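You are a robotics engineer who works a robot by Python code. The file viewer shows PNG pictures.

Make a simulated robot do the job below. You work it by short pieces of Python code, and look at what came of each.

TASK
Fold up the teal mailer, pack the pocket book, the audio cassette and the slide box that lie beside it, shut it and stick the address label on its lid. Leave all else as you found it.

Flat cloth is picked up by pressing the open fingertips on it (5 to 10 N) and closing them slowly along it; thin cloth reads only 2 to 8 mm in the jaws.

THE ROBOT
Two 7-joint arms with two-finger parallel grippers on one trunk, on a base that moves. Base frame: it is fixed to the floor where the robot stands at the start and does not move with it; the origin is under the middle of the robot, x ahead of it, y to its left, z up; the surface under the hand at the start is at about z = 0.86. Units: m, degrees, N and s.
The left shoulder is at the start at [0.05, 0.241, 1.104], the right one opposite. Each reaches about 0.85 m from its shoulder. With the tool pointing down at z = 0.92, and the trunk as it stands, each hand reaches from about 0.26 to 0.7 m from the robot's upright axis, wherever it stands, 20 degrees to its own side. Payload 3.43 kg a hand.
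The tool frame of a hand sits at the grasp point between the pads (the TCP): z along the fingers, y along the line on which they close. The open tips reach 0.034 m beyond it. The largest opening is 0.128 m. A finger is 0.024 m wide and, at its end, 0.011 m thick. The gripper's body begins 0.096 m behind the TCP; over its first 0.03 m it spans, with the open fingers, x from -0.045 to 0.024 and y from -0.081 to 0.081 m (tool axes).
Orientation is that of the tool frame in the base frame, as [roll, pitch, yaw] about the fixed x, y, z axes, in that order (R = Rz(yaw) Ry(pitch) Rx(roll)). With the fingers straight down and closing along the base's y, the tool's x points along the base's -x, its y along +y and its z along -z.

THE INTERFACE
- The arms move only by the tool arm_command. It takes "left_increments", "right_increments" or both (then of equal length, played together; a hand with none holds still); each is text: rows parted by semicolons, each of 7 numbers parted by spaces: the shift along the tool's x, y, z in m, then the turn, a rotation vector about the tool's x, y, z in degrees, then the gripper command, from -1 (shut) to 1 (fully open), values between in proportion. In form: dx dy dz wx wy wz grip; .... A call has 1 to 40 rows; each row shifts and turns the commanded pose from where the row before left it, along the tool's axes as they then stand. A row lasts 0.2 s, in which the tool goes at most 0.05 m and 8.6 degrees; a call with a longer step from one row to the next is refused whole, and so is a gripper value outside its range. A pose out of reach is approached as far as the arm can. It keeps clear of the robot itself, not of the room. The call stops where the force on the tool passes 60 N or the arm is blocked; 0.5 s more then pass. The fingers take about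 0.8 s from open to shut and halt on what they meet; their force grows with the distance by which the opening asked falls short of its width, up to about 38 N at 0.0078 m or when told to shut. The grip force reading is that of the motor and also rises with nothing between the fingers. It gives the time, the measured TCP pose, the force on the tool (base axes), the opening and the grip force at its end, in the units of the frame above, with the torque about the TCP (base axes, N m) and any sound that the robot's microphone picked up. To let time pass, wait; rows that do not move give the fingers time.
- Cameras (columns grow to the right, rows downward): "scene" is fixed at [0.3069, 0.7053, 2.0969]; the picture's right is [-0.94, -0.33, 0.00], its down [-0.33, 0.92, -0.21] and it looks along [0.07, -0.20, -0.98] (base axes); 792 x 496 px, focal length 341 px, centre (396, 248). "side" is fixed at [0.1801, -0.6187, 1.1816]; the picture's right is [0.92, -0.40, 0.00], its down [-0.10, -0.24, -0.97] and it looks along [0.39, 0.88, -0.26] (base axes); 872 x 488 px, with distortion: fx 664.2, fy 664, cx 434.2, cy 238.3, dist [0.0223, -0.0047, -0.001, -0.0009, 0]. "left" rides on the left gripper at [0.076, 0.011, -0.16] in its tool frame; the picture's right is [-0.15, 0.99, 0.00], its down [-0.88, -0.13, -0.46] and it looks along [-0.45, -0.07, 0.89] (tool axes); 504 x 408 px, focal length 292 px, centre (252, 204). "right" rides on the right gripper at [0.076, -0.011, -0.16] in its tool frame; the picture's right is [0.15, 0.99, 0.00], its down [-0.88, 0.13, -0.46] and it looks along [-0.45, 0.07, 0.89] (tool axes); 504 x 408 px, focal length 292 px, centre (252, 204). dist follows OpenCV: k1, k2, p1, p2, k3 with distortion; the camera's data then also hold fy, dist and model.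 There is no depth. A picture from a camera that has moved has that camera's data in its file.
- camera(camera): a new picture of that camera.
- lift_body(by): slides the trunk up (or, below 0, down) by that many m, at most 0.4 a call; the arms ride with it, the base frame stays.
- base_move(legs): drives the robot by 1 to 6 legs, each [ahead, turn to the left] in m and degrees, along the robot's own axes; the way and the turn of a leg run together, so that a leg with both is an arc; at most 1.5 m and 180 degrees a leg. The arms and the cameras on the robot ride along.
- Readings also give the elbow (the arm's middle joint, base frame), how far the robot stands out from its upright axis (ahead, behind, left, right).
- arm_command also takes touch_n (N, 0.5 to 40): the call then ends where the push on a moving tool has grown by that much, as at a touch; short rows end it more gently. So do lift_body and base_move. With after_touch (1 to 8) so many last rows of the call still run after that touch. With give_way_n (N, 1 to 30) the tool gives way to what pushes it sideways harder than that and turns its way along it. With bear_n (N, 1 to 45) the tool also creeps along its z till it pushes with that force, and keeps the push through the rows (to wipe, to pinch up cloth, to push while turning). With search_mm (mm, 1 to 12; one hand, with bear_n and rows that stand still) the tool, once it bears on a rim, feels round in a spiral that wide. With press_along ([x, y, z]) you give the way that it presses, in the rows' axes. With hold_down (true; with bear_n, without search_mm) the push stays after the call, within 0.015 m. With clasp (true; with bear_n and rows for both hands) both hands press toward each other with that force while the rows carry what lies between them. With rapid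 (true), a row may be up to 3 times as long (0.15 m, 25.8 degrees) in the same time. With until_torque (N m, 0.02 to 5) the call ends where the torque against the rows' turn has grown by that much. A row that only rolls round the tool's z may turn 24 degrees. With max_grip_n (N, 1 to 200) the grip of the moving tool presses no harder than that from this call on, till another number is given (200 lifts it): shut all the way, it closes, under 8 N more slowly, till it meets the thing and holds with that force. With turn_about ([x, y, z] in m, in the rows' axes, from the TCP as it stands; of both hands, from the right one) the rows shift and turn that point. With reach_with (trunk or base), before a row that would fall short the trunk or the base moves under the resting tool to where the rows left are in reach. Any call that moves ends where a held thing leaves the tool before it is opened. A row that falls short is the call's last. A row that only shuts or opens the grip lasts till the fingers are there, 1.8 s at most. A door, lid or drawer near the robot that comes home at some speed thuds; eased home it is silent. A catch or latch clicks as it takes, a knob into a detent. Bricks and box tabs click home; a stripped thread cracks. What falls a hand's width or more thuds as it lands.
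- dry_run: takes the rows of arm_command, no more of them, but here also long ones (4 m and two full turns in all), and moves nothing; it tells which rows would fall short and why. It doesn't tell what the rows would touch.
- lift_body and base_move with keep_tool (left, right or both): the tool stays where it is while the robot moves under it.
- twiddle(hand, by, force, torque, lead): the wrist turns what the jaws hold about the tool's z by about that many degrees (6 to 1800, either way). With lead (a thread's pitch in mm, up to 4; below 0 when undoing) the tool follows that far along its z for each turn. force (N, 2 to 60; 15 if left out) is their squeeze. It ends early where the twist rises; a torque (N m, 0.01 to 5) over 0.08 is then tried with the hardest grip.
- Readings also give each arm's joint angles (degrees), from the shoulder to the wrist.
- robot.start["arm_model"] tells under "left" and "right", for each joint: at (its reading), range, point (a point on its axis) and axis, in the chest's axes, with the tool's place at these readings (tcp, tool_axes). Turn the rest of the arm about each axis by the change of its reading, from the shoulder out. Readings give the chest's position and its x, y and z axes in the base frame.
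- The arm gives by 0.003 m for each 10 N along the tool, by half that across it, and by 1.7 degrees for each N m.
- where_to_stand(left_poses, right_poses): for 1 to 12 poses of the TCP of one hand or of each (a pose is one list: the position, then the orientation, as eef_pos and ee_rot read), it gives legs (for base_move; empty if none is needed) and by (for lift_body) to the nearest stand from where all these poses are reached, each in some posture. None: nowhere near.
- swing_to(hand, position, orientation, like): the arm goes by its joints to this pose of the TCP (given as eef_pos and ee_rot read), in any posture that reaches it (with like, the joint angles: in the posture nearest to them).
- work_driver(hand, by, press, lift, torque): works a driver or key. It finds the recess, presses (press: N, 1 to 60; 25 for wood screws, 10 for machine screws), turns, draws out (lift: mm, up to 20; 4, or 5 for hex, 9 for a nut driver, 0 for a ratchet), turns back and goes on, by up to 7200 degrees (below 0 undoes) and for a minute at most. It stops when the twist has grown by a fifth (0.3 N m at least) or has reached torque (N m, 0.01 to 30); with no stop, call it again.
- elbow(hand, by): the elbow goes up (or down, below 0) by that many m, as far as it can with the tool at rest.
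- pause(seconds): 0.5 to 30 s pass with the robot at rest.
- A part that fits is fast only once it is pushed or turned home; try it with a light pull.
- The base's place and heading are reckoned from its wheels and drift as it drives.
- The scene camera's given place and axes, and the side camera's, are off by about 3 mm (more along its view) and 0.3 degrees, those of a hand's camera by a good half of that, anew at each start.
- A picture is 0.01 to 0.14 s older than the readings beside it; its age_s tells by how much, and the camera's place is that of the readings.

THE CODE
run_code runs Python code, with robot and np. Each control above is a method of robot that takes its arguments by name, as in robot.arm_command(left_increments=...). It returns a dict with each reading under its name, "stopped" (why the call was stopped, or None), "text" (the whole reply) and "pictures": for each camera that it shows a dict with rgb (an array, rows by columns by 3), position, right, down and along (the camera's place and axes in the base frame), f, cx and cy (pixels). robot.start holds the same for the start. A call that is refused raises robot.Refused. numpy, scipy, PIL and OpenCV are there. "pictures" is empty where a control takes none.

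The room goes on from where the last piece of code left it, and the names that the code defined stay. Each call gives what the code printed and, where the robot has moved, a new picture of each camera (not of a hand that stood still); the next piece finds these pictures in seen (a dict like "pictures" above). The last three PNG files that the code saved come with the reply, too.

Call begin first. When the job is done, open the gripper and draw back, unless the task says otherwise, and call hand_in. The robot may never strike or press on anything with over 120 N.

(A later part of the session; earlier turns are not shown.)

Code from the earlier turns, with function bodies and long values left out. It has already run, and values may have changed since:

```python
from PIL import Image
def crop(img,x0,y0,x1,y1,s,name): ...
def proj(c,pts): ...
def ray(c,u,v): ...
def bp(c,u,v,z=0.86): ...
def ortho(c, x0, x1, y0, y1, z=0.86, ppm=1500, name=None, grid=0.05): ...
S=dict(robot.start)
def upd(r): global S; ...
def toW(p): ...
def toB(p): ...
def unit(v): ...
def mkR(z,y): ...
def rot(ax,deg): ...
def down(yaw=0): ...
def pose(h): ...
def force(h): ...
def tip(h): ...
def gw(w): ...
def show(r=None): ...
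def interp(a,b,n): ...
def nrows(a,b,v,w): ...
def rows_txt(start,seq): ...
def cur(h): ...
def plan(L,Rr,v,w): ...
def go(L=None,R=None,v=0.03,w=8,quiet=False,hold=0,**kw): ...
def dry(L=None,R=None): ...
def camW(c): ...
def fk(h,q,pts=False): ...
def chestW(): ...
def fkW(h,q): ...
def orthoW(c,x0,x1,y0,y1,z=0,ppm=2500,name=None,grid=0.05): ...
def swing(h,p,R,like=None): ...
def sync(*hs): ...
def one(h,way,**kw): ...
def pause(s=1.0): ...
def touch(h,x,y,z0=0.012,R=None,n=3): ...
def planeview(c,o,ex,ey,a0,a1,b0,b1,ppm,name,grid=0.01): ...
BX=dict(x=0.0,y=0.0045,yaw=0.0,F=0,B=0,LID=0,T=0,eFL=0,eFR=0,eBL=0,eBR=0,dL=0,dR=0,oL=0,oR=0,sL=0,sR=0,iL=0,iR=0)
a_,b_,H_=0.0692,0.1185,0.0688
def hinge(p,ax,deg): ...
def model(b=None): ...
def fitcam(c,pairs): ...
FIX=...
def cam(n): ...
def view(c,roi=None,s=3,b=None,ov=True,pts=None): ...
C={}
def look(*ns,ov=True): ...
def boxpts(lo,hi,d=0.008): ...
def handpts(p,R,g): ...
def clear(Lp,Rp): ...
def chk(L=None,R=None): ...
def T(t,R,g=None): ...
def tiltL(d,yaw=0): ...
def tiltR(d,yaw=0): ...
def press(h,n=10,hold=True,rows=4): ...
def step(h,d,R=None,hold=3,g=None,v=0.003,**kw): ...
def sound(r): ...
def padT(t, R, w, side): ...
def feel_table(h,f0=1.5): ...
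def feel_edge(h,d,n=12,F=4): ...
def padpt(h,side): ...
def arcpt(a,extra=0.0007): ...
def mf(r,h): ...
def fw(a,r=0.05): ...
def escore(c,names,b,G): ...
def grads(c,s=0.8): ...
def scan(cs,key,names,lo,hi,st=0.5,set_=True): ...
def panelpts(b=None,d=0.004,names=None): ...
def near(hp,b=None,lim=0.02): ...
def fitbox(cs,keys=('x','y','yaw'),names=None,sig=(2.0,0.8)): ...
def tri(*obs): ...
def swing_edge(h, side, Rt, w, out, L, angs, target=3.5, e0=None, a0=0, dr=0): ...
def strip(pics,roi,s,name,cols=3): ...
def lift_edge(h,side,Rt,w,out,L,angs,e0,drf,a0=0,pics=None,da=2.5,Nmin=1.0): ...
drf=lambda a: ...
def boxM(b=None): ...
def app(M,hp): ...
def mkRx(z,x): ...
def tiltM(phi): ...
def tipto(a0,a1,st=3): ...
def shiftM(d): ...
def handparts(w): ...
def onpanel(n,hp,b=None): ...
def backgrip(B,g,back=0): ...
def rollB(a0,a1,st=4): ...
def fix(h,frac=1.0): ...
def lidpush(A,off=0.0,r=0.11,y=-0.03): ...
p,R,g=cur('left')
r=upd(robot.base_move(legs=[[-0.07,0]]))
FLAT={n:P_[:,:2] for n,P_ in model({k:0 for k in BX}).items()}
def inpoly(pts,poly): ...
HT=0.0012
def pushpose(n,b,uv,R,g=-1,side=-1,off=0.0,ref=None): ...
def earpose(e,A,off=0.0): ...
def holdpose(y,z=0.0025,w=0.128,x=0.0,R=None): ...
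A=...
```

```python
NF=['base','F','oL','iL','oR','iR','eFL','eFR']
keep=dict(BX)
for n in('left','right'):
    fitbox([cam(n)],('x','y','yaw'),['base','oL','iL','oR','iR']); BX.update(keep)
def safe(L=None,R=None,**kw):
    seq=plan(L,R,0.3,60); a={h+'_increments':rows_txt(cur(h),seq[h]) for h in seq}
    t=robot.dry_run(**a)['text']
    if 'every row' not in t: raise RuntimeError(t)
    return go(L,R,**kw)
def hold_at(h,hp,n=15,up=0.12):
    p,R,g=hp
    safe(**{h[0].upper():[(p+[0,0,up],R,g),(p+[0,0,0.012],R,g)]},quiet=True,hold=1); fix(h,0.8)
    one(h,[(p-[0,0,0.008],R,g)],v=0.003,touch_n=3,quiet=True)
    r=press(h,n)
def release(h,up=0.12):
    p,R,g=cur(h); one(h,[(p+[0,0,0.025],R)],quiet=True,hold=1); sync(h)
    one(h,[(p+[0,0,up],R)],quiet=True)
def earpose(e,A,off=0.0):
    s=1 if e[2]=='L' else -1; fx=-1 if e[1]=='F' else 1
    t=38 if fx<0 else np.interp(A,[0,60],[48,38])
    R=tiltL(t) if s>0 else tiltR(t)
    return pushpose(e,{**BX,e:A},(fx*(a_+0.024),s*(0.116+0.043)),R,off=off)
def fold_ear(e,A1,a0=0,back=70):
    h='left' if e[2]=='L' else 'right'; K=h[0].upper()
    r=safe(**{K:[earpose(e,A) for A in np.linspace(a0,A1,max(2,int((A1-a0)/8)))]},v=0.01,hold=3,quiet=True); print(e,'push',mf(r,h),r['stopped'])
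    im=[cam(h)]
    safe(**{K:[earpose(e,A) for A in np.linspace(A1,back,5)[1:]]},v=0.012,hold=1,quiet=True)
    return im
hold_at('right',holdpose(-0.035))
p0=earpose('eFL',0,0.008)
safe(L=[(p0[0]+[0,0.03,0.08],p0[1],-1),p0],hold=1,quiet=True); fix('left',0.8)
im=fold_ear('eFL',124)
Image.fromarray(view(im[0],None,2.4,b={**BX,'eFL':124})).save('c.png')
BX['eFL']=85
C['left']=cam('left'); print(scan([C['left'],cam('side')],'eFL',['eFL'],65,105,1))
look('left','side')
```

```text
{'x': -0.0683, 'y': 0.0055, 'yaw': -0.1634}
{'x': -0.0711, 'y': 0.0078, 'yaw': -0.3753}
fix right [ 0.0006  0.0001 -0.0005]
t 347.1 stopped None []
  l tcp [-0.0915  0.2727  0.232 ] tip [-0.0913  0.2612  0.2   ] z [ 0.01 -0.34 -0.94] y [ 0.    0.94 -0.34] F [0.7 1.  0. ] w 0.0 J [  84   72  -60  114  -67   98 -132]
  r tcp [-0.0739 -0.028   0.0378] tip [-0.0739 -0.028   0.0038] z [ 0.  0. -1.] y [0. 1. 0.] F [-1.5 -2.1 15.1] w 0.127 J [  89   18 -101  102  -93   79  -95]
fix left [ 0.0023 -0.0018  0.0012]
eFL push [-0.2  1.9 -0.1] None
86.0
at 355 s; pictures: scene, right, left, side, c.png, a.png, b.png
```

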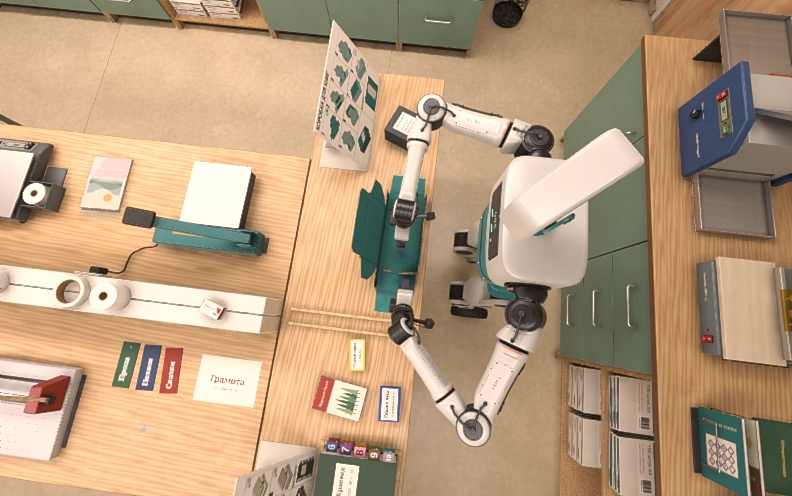

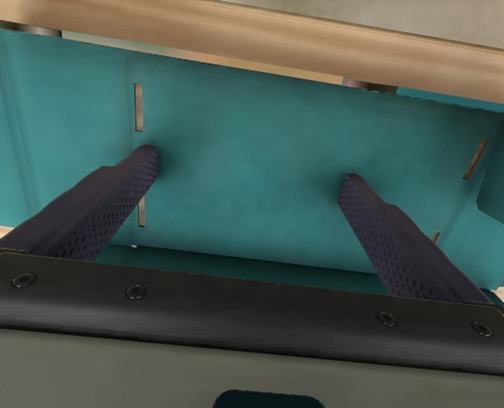

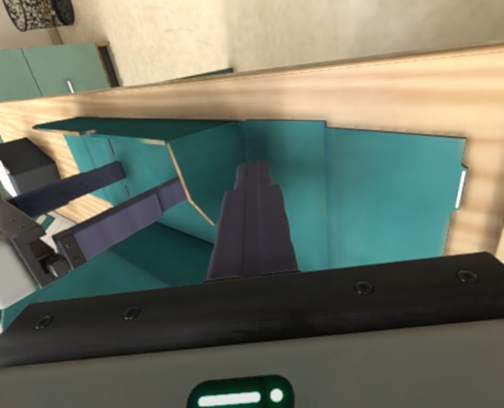

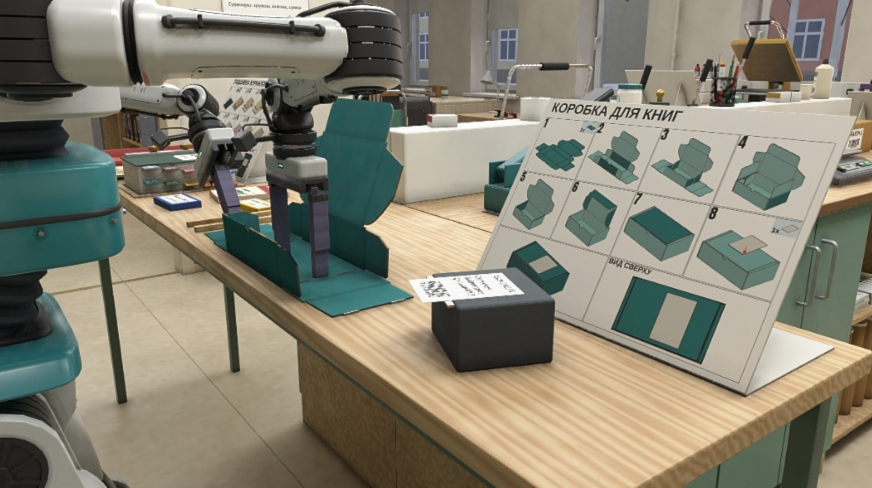

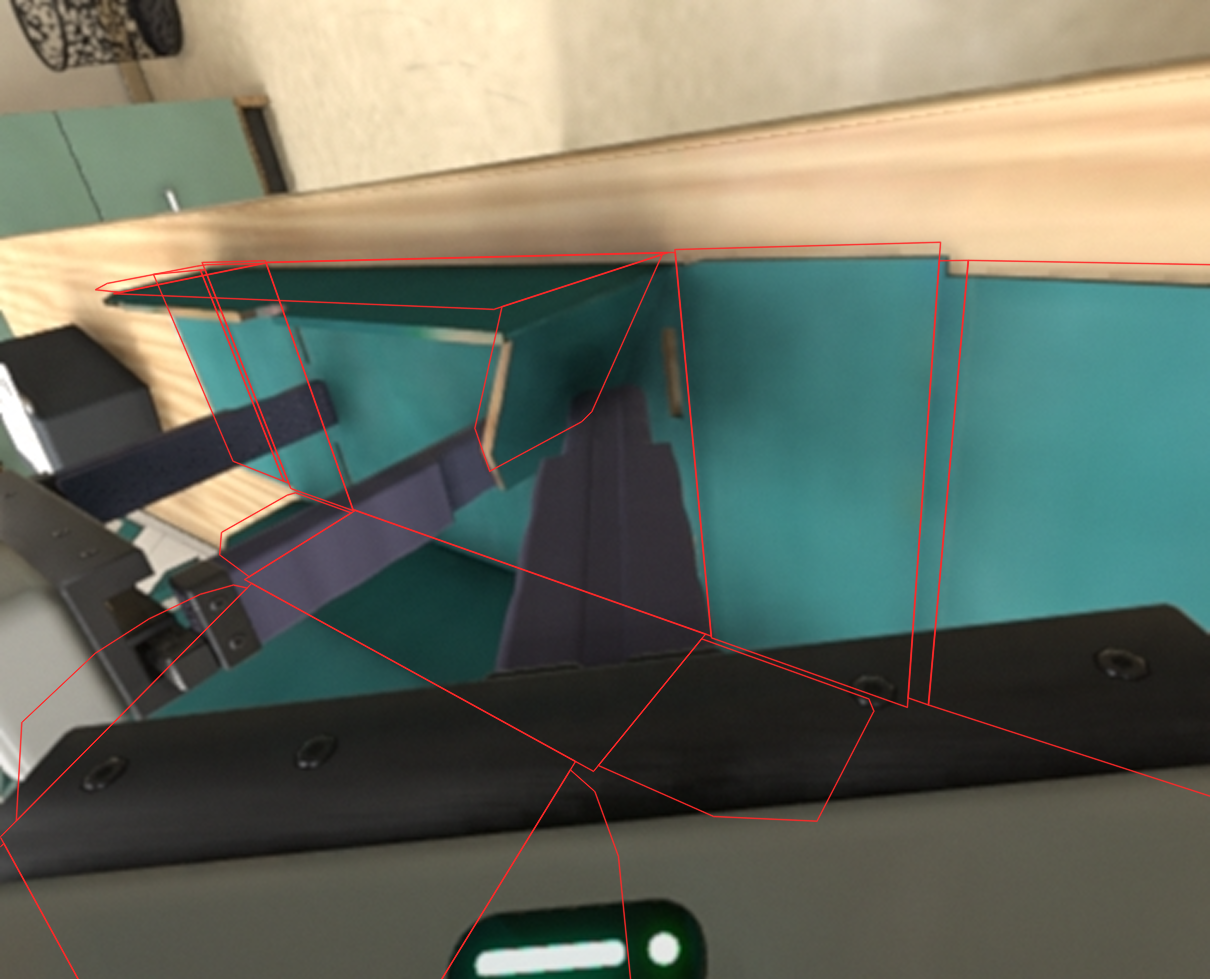

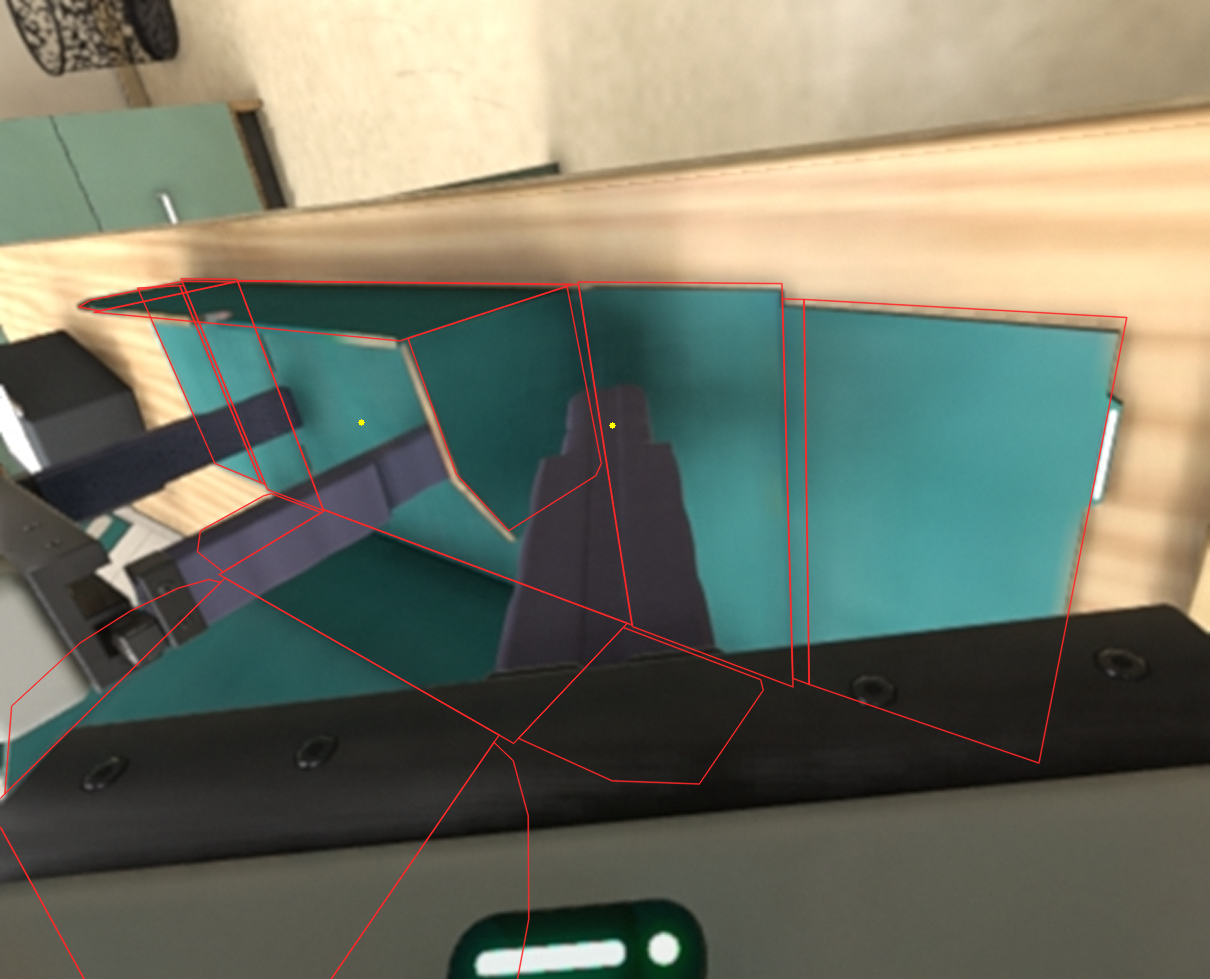

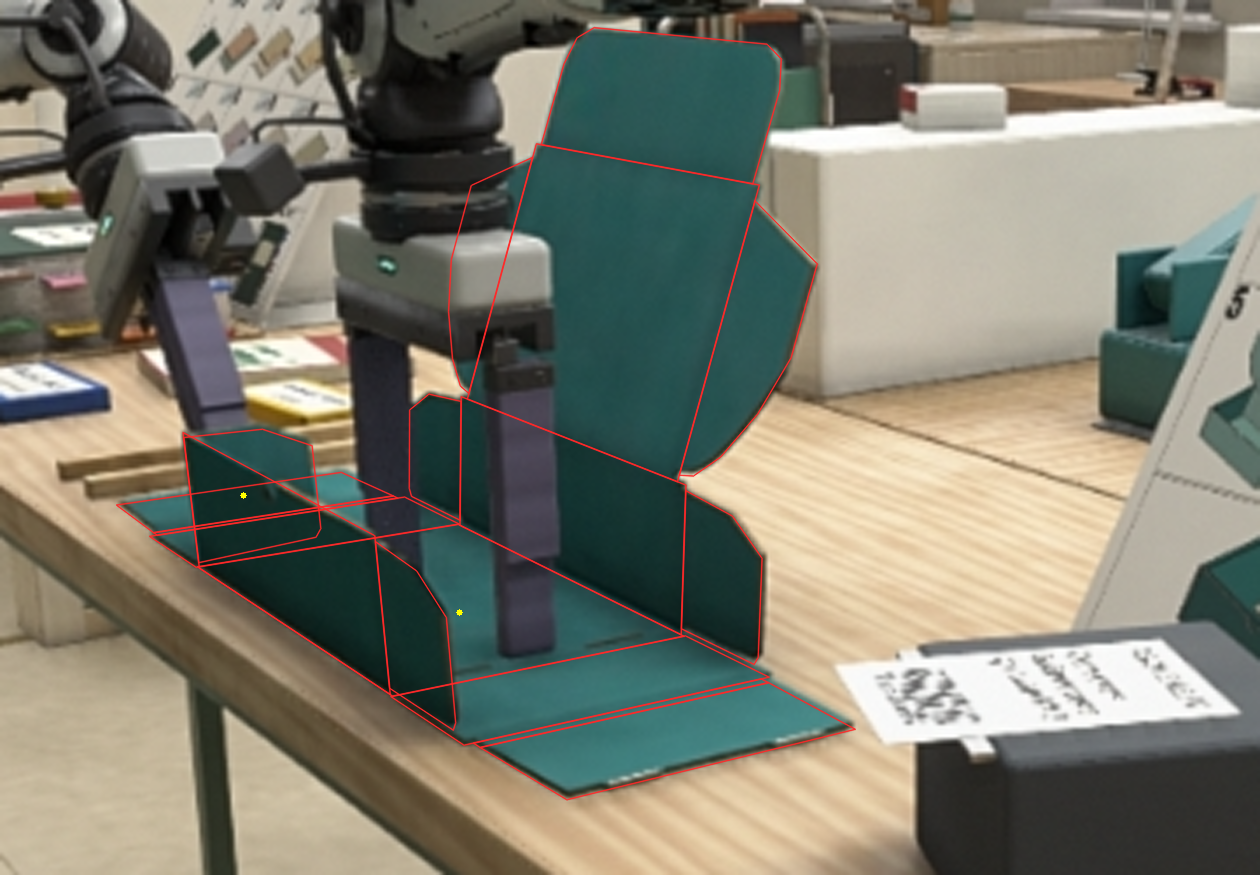

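```python
for n in FIX: FIX[n]['position']=FIX[n]['position']+[0.002,0,0]
BX['x']+=0.002
p,R,g=cur('left'); p0=earpose('eBL',0,0.008)
Lw=[(p+[0,0.075,0.02],R),(p0[0]+[0,0.06,0.02],p0[1],-1),p0]
print([near(e,None,0.012) for e in plan(Lw,None,0.03,8)['left']])
safe(L=Lw,hold=1,quiet=True); fix('left',0.6)
im=fold_ear('eBL',124)
Image.fromarray(view(im[0],None,2.4,b={**BX,'eBL':124})).save('c.png')
p,R,g=cur('left'); go(L=[(p+[0,0.03,0.03],R),T([-0.07,0.2,0.1],tiltL(20))],quiet=True)
BX['eBL']=85
C['left']=cam('left'); print(scan([C['left']],'eBL',['eBL'],65,105,1),scan([C['left']],'eFL',['eFL'],65,105,1))
look('left','side')
```

```text
[[], [], [], [], [], [], [], [], [], ['f-eBL 10'], ['f-eBL 9']]
fix left [-0.0002 -0.0003  0.0004]
eBL push [ 0.1  1.9 -0.3] None
89.0 83.0
at 364 s; pictures: scene, left, side, c.png, a.png, b.png
```

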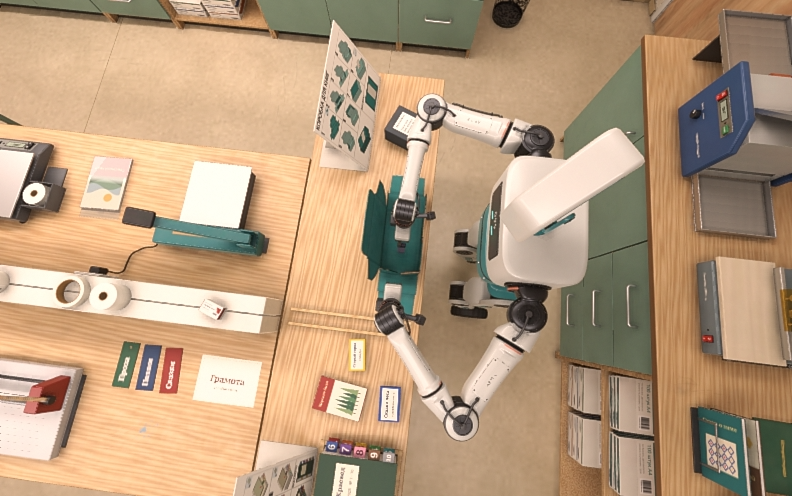

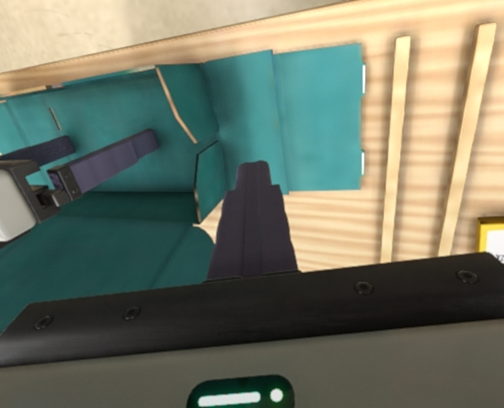

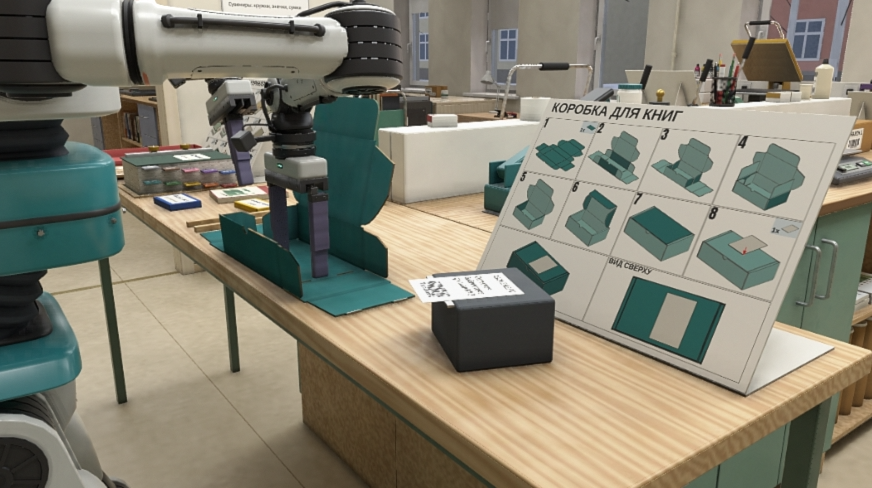

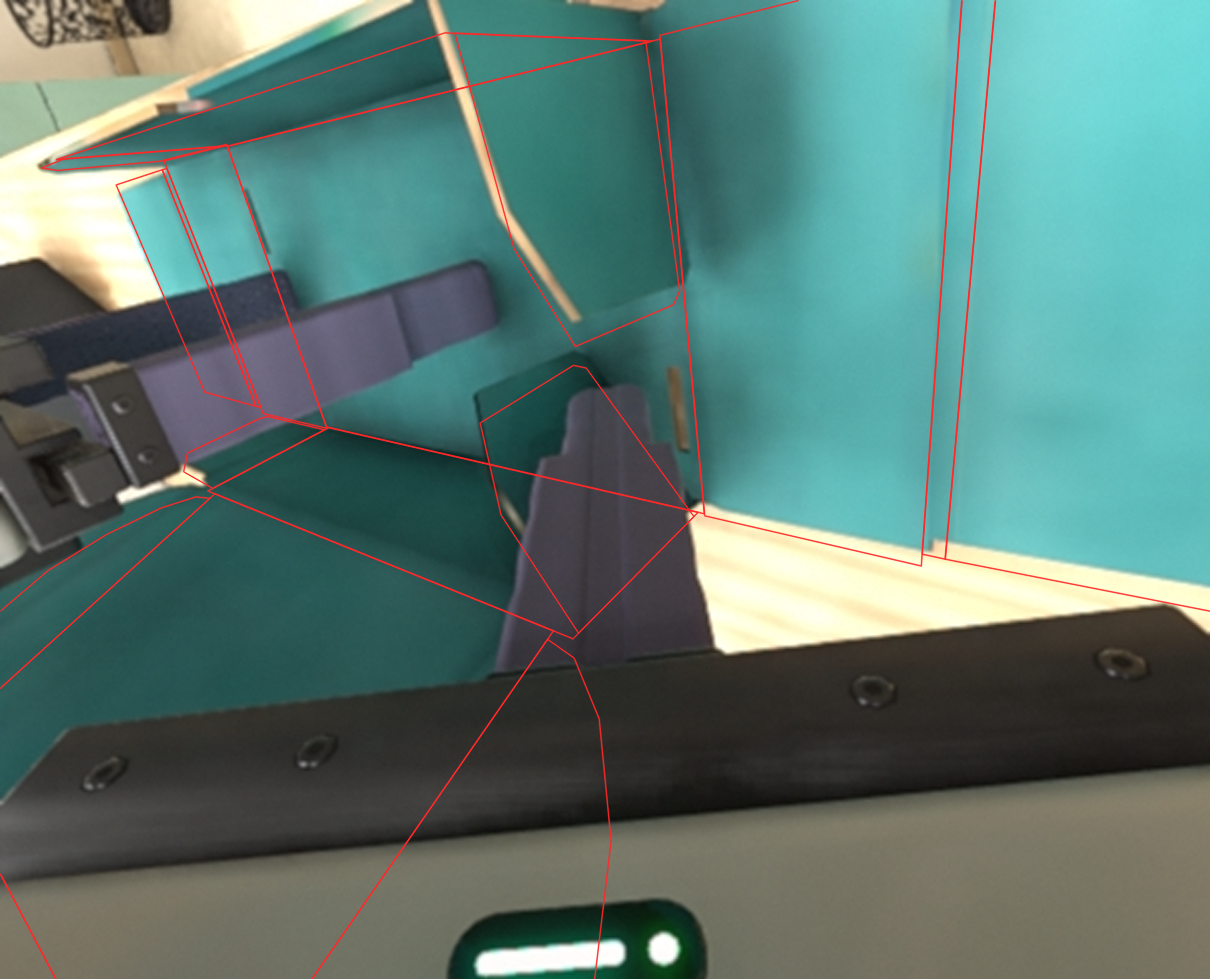

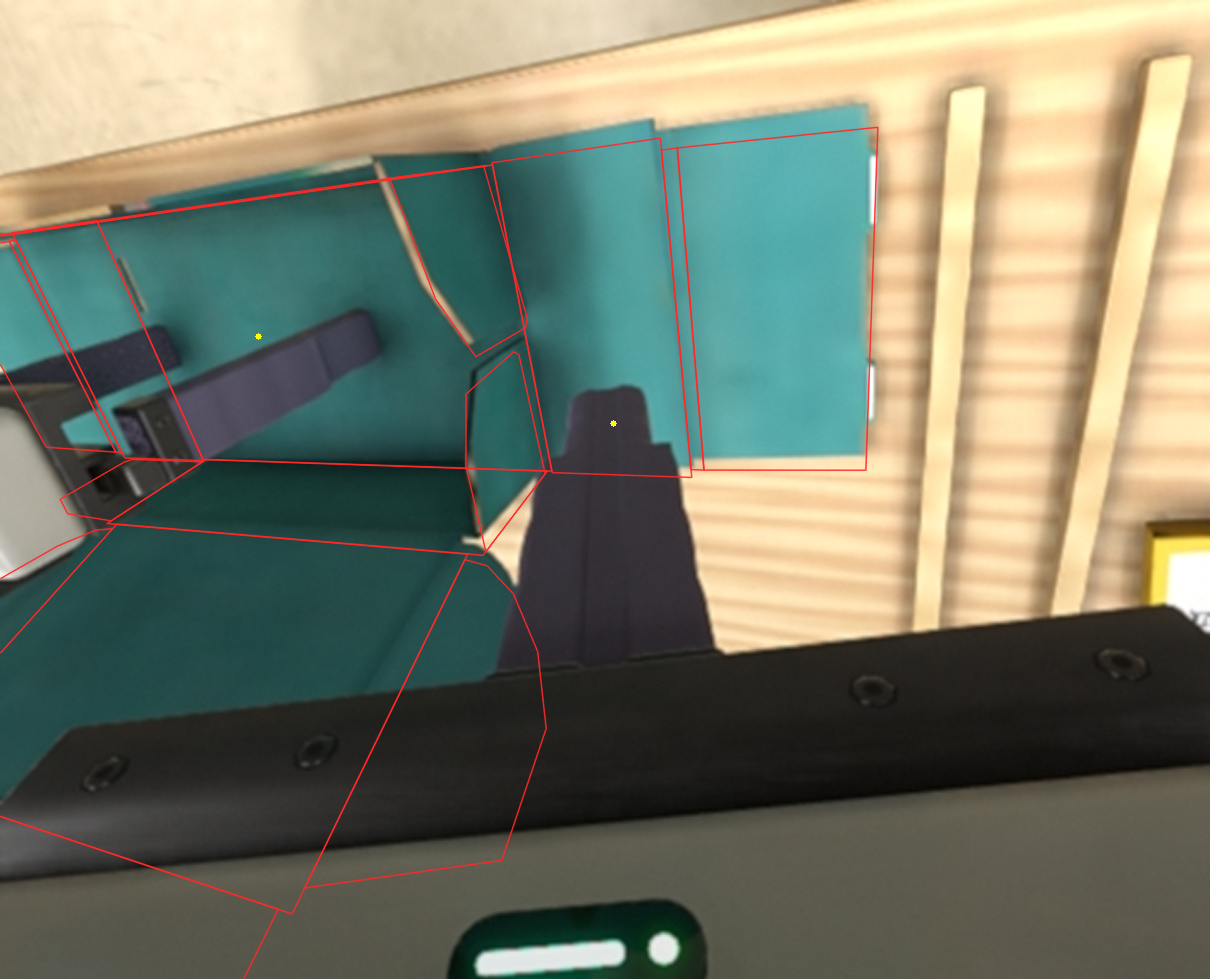

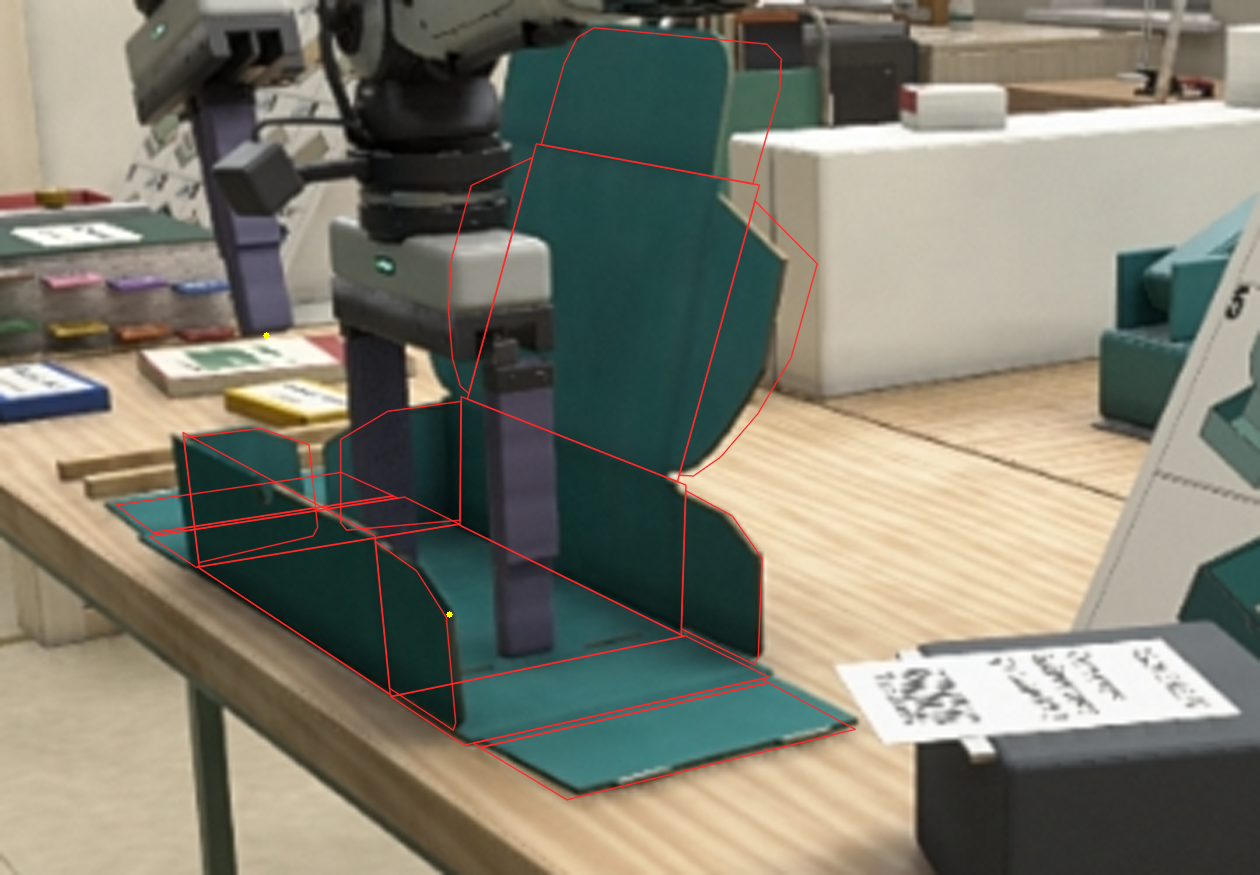

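```python
old=dict(BX)
for A in(0,10,20,30,45,60,75): print(A,near(earpose('eBL',A),{**BX,'eBL':A},0.02))
release('right',0.2)
go(R=[T([-0.09,-0.2,0.2],tiltR(12))],quiet=True)
BX.update(LID=-5,yaw=1.0,x=-0.072)
C['side']=cam('side');C['scene']=cam('scene');C['right']=cam('right');C['left']=cam('left')
fitbox([C['side'],C['scene']],('x','y','yaw'),['base','F','oL','iL','oR','iR','eFR'])
fitbox([C['side'],C['right']],('B','LID','T','F')); fitbox([C['left'],C['right'],C['side']],('dL','dR','eFL','eBL'),['dL','dR','eFL','eBL'])
look('side','right')
```

```text
0 ['f-eBL 2', 'f-oL 15']
10 ['f-eBL 2', 'f-oL 16']
20 ['f-eBL 2', 'f-oL 16']
30 ['f-eBL 1', 'f-oL 17']
45 ['f-eBL 1', 'f-oL 18']
60 ['f-eBL 1', 'f-oL 19']
75 ['f-eBL 2', 'f-oL 20']
{'x': -0.0738, 'y': 0.0071, 'yaw': 1.0297}
{'B': 88.4915, 'LID': -11.6132, 'T': -5.8808, 'F': 88.5019}
{'dL': 0.6008, 'dR': 1.1685, 'eFL': 81.3037, 'eBL': 85.2285}
at 369 s; pictures: scene, right, side, a.png, b.png
```

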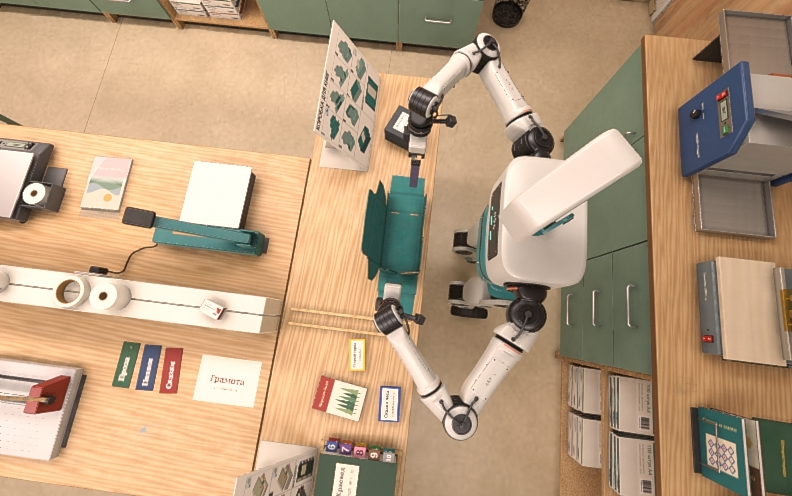

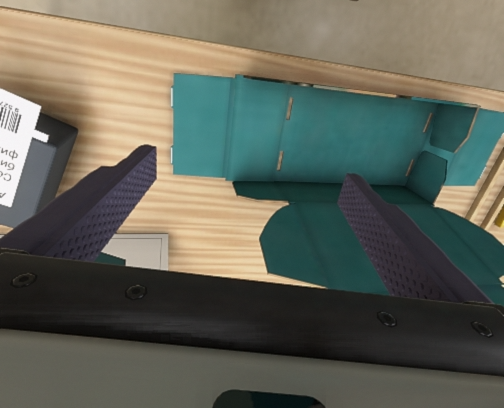

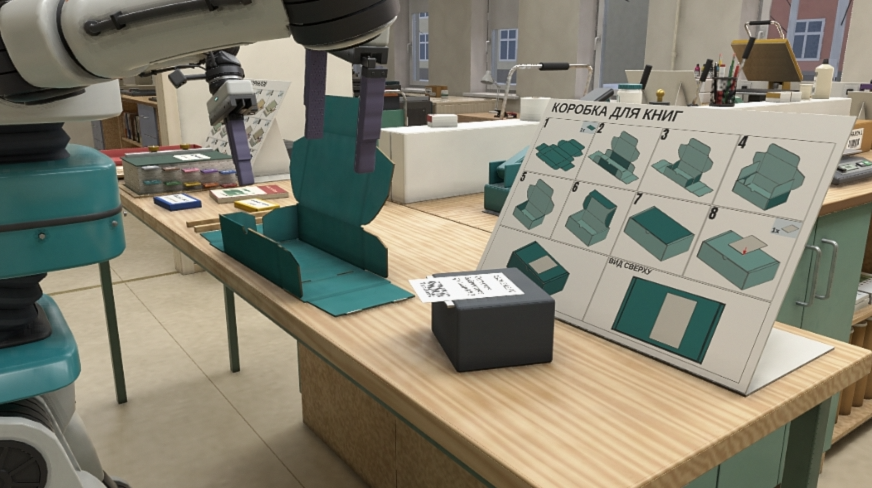

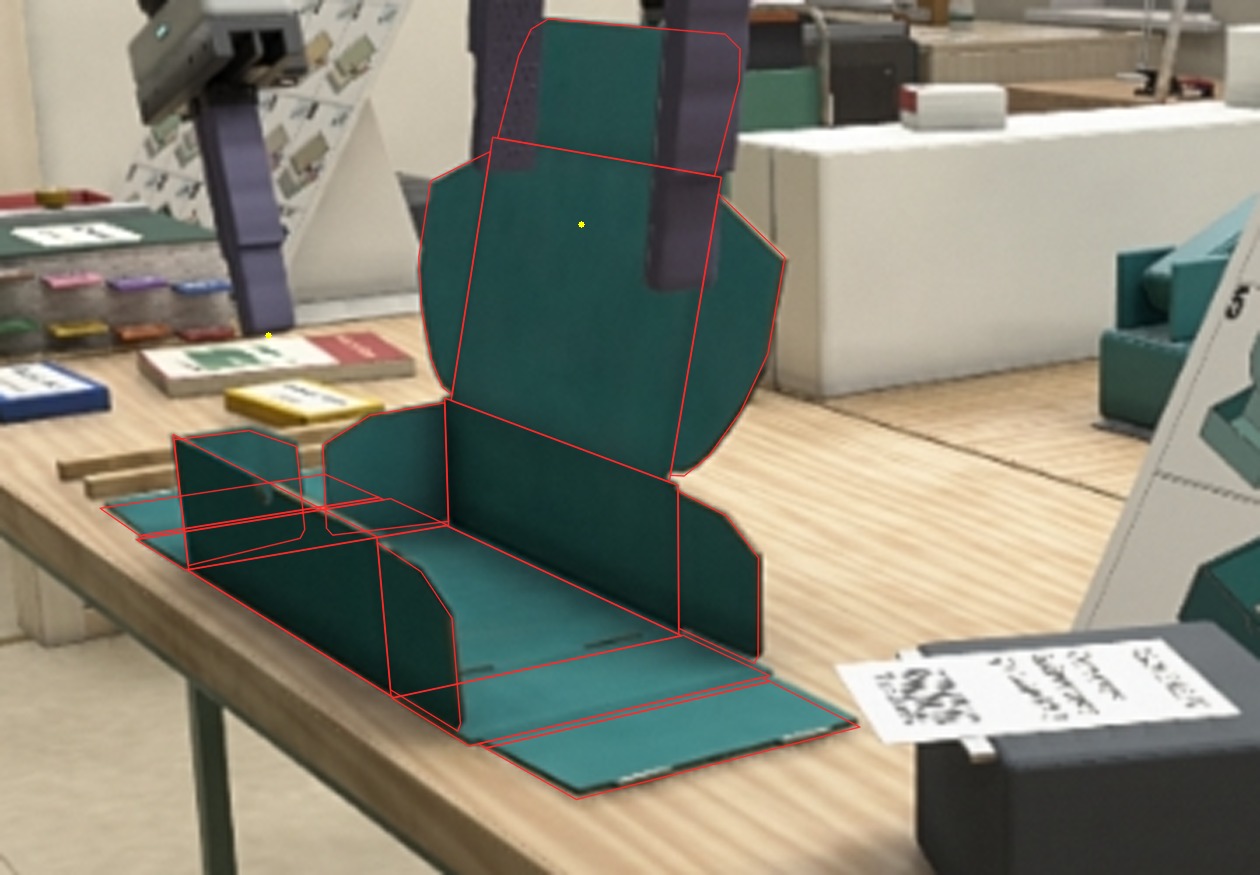

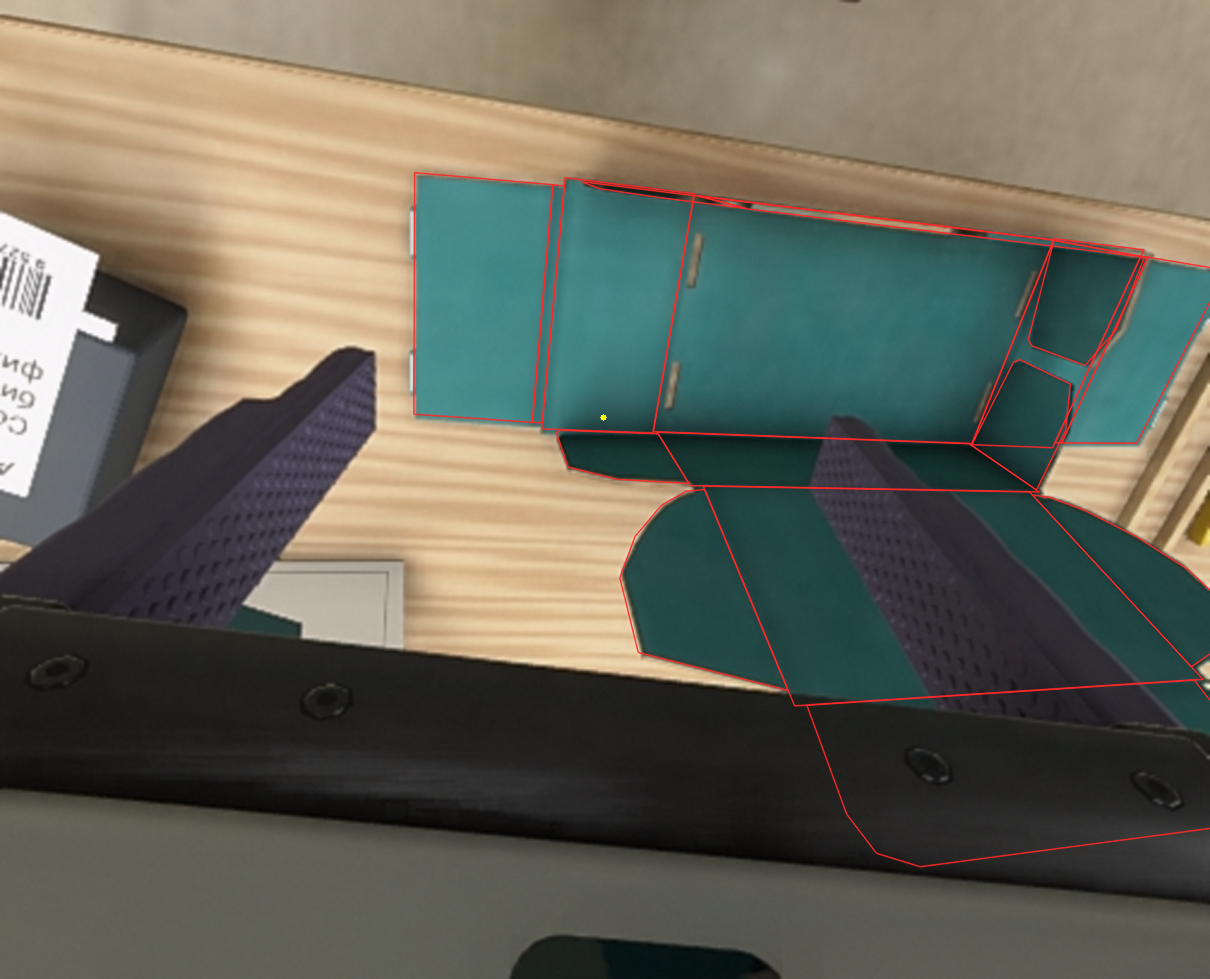

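```python
go(L=[T([-0.075,0.15,0.15],tiltL(8),1)],quiet=True)
hold_at('left',holdpose(0.03,x=-0.01),20)
p0=earpose('eFR',0,0.008)
safe(R=[T([-0.13,-0.2,0.15],tiltR(25),-1),(p0[0]+[0,-0.03,0.06],p0[1],-1),p0],hold=1,quiet=True); fix('right',0.8)
im=fold_ear('eFR',125); BX['eFR']=84
C['side']=cam('side'); fitbox([C['side'],cam('scene')],('x','y','yaw'),['base','F','oL','iL','oR','iR','eBR'])
p,R,g=cur('right'); p0=earpose('eBR',0,0.008)
Rw=[(p+[0,-0.075,0.025],R),(p0[0]+[0,-0.055,0.03],p0[1],-1),p0]
sq=plan(None,Rw,0.03,8)['right']; print([near(e,None,0.012) for e in sq])
bd=np.vstack([handpts(*e)[1] for e in sq]); print('low body pts near dispenser',bd[bd[:,1]<-0.345][:,2].min().round(3),'max x',bd[:,0].max().round(3))
look('side','right')
```

```text
fix left [ 0.0025  0.0029 -0.0021]
t 375.1 stopped None []
  l tcp [-0.0834  0.0378  0.0373] tip [-0.0833  0.0378  0.0033] z [ 0.  0. -1.] y [-0.02  1.    0.  ] F [-1.5  4.  20.7] w 0.1277 J [  79   21  -90  106 -101   89  -94]
  r tcp [-0.0901 -0.2042  0.2357] tip [-0.09   -0.1972  0.2024] z [ 0.    0.21 -0.98] y [0.   0.98 0.21] F [0.5 0.4 0.7] w 0.1275 J [ 102   58  -79  117  -68   95 -118]
fix right [0.0001 0.0014 0.0017]
eFR push [-0.3 -1.7  0.2] None
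{'x': -0.0738, 'y': 0.0047, 'yaw': 1.0456}
[[], [], [], [], [], [], [], [], ['f-eBR 12'], ['f-eBR 9'], ['f-eBR 9']]
low body pts near dispenser 0.076 max x 0.073
at 383 s; pictures: scene, right, left, side, a.png, b.png
```

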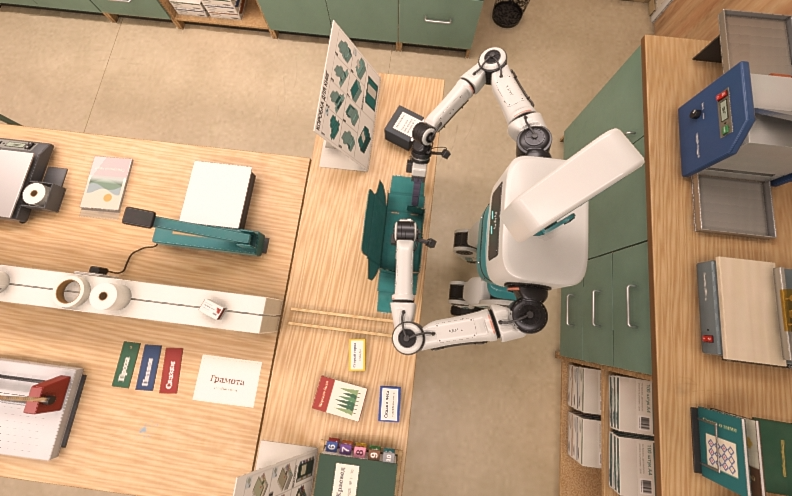

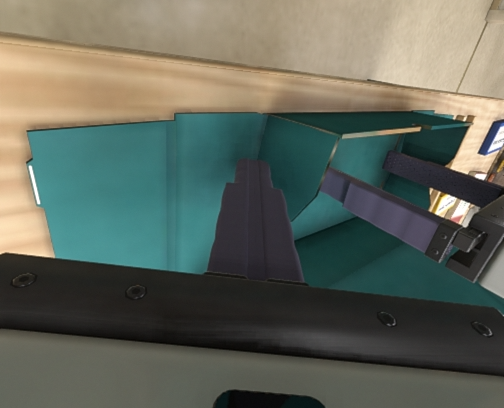

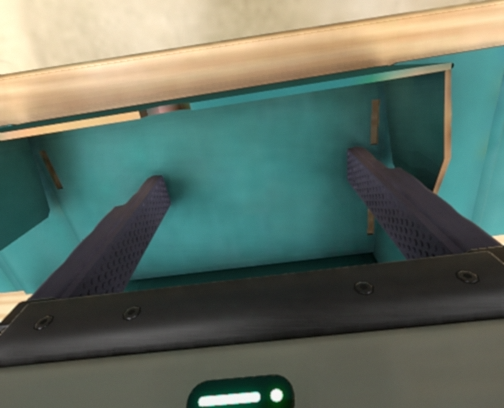

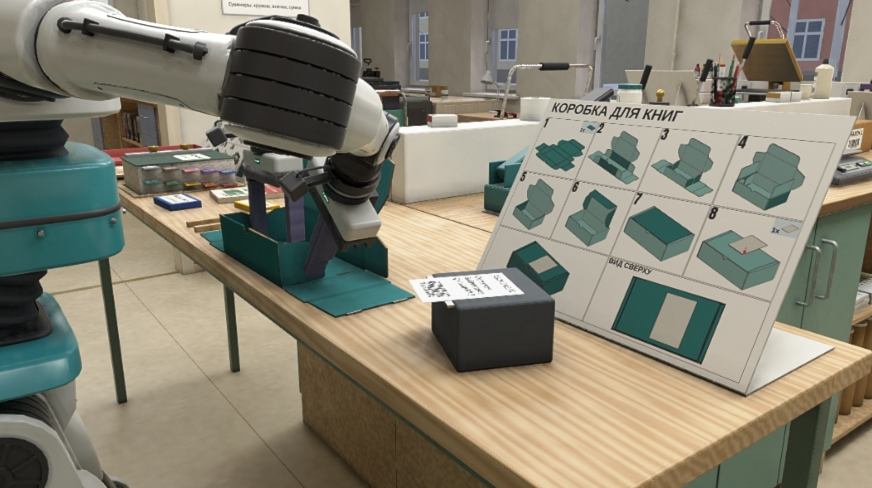

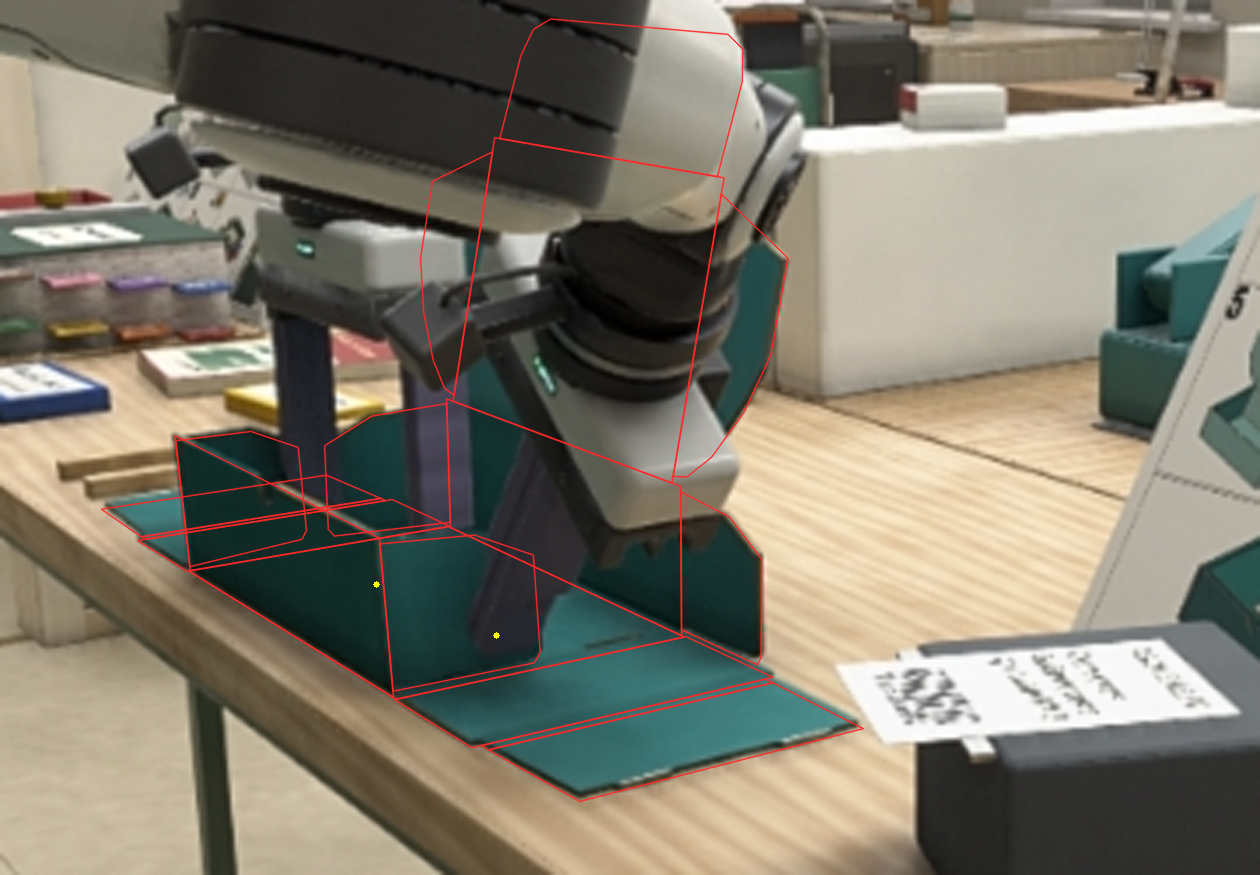

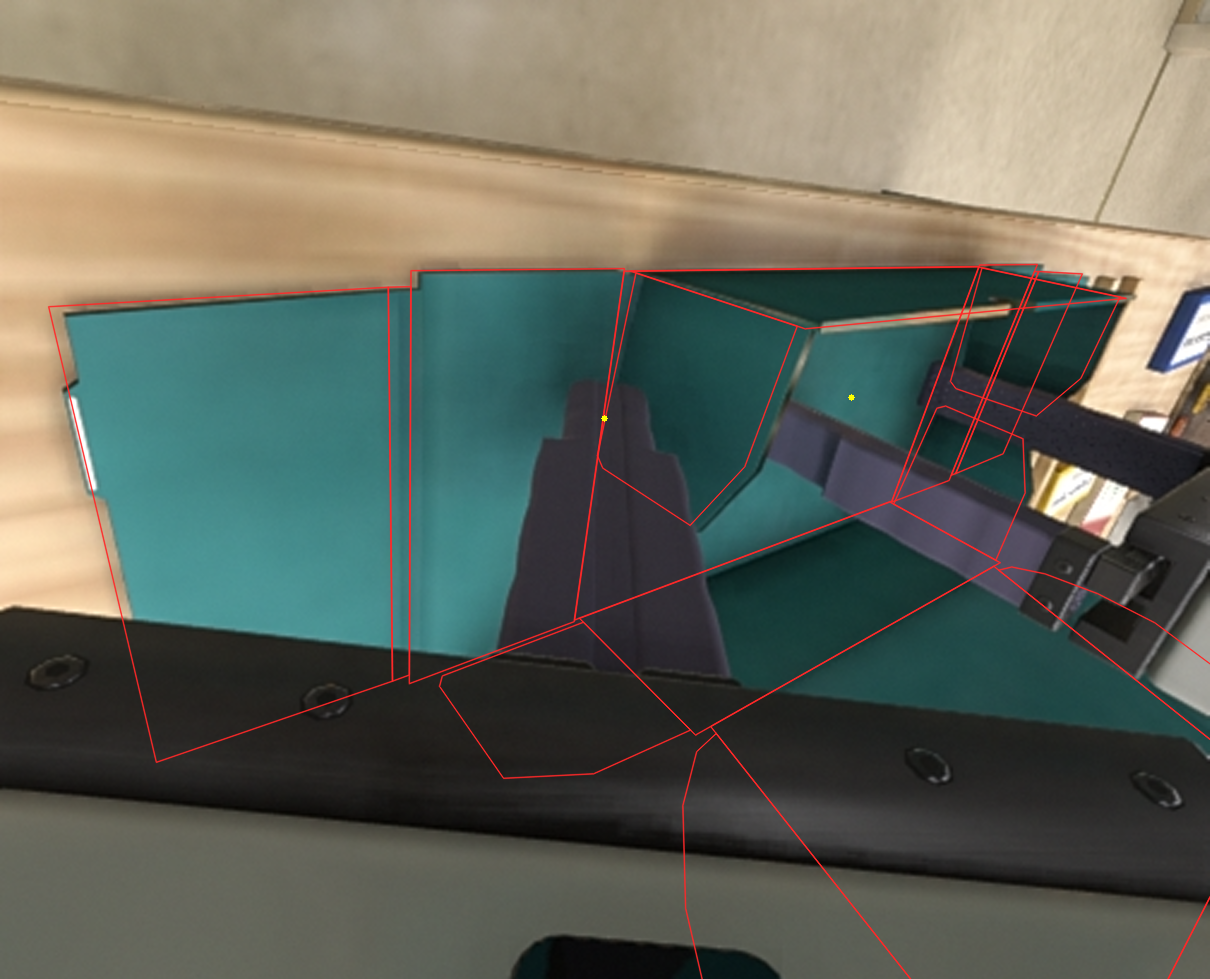

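```python
BX['y']=0.007
p,R,g=cur('right'); p0=earpose('eBR',0,0.008)
Rw=[(p+[0,-0.07,0.06],R),(p0[0]+[0,-0.045,0.06],p0[1],-1),(p0[0]+[0,-0.015,0.015],p0[1],-1),p0]
sq=plan(None,Rw,0.02,8)['right']; print([near(e,None,0.012) for e in sq])
bd=np.vstack([handpts(*e)[1] for e in sq]); zmin=bd[bd[:,1]<-0.345][:,2].min(); print('low body pts near dispenser',zmin.round(3))
assert zmin>0.095
safe(R=Rw,hold=1,quiet=True); fix('right',0.6)
im=fold_ear('eBR',123); BX['eBR']=85
p,R,g=cur('right'); go(R=[(p+[0,-0.03,0.03],R),T([-0.07,-0.2,0.1],tiltR(20))],quiet=True)
C['right']=cam('right');C['side']=cam('side'); fitbox([C['right']],('x','y','yaw'),['oR','iR','sR'])
fitbox([C['right'],C['side']],('eFR','eBR'),['eFR','eBR'])
look('right','side')
```

```text
[[], [], [], [], [], [], [], [], [], [], [], [], [], ['f-eBR 10'], ['f-eBR 9'], ['f-eBR 9'], ['f-eBR 9']]
low body pts near dispenser 0.099
fix right [ 0.0003  0.0024 -0.0003]
eBR push [-0.1 -1.5  0.8] None
{'x': -0.0757, 'y': 0.0076, 'yaw': 1.3517}
{'eFR': 83.2711, 'eBR': 77.0949}
at 393 s; pictures: scene, right, side, a.png, b.png
```

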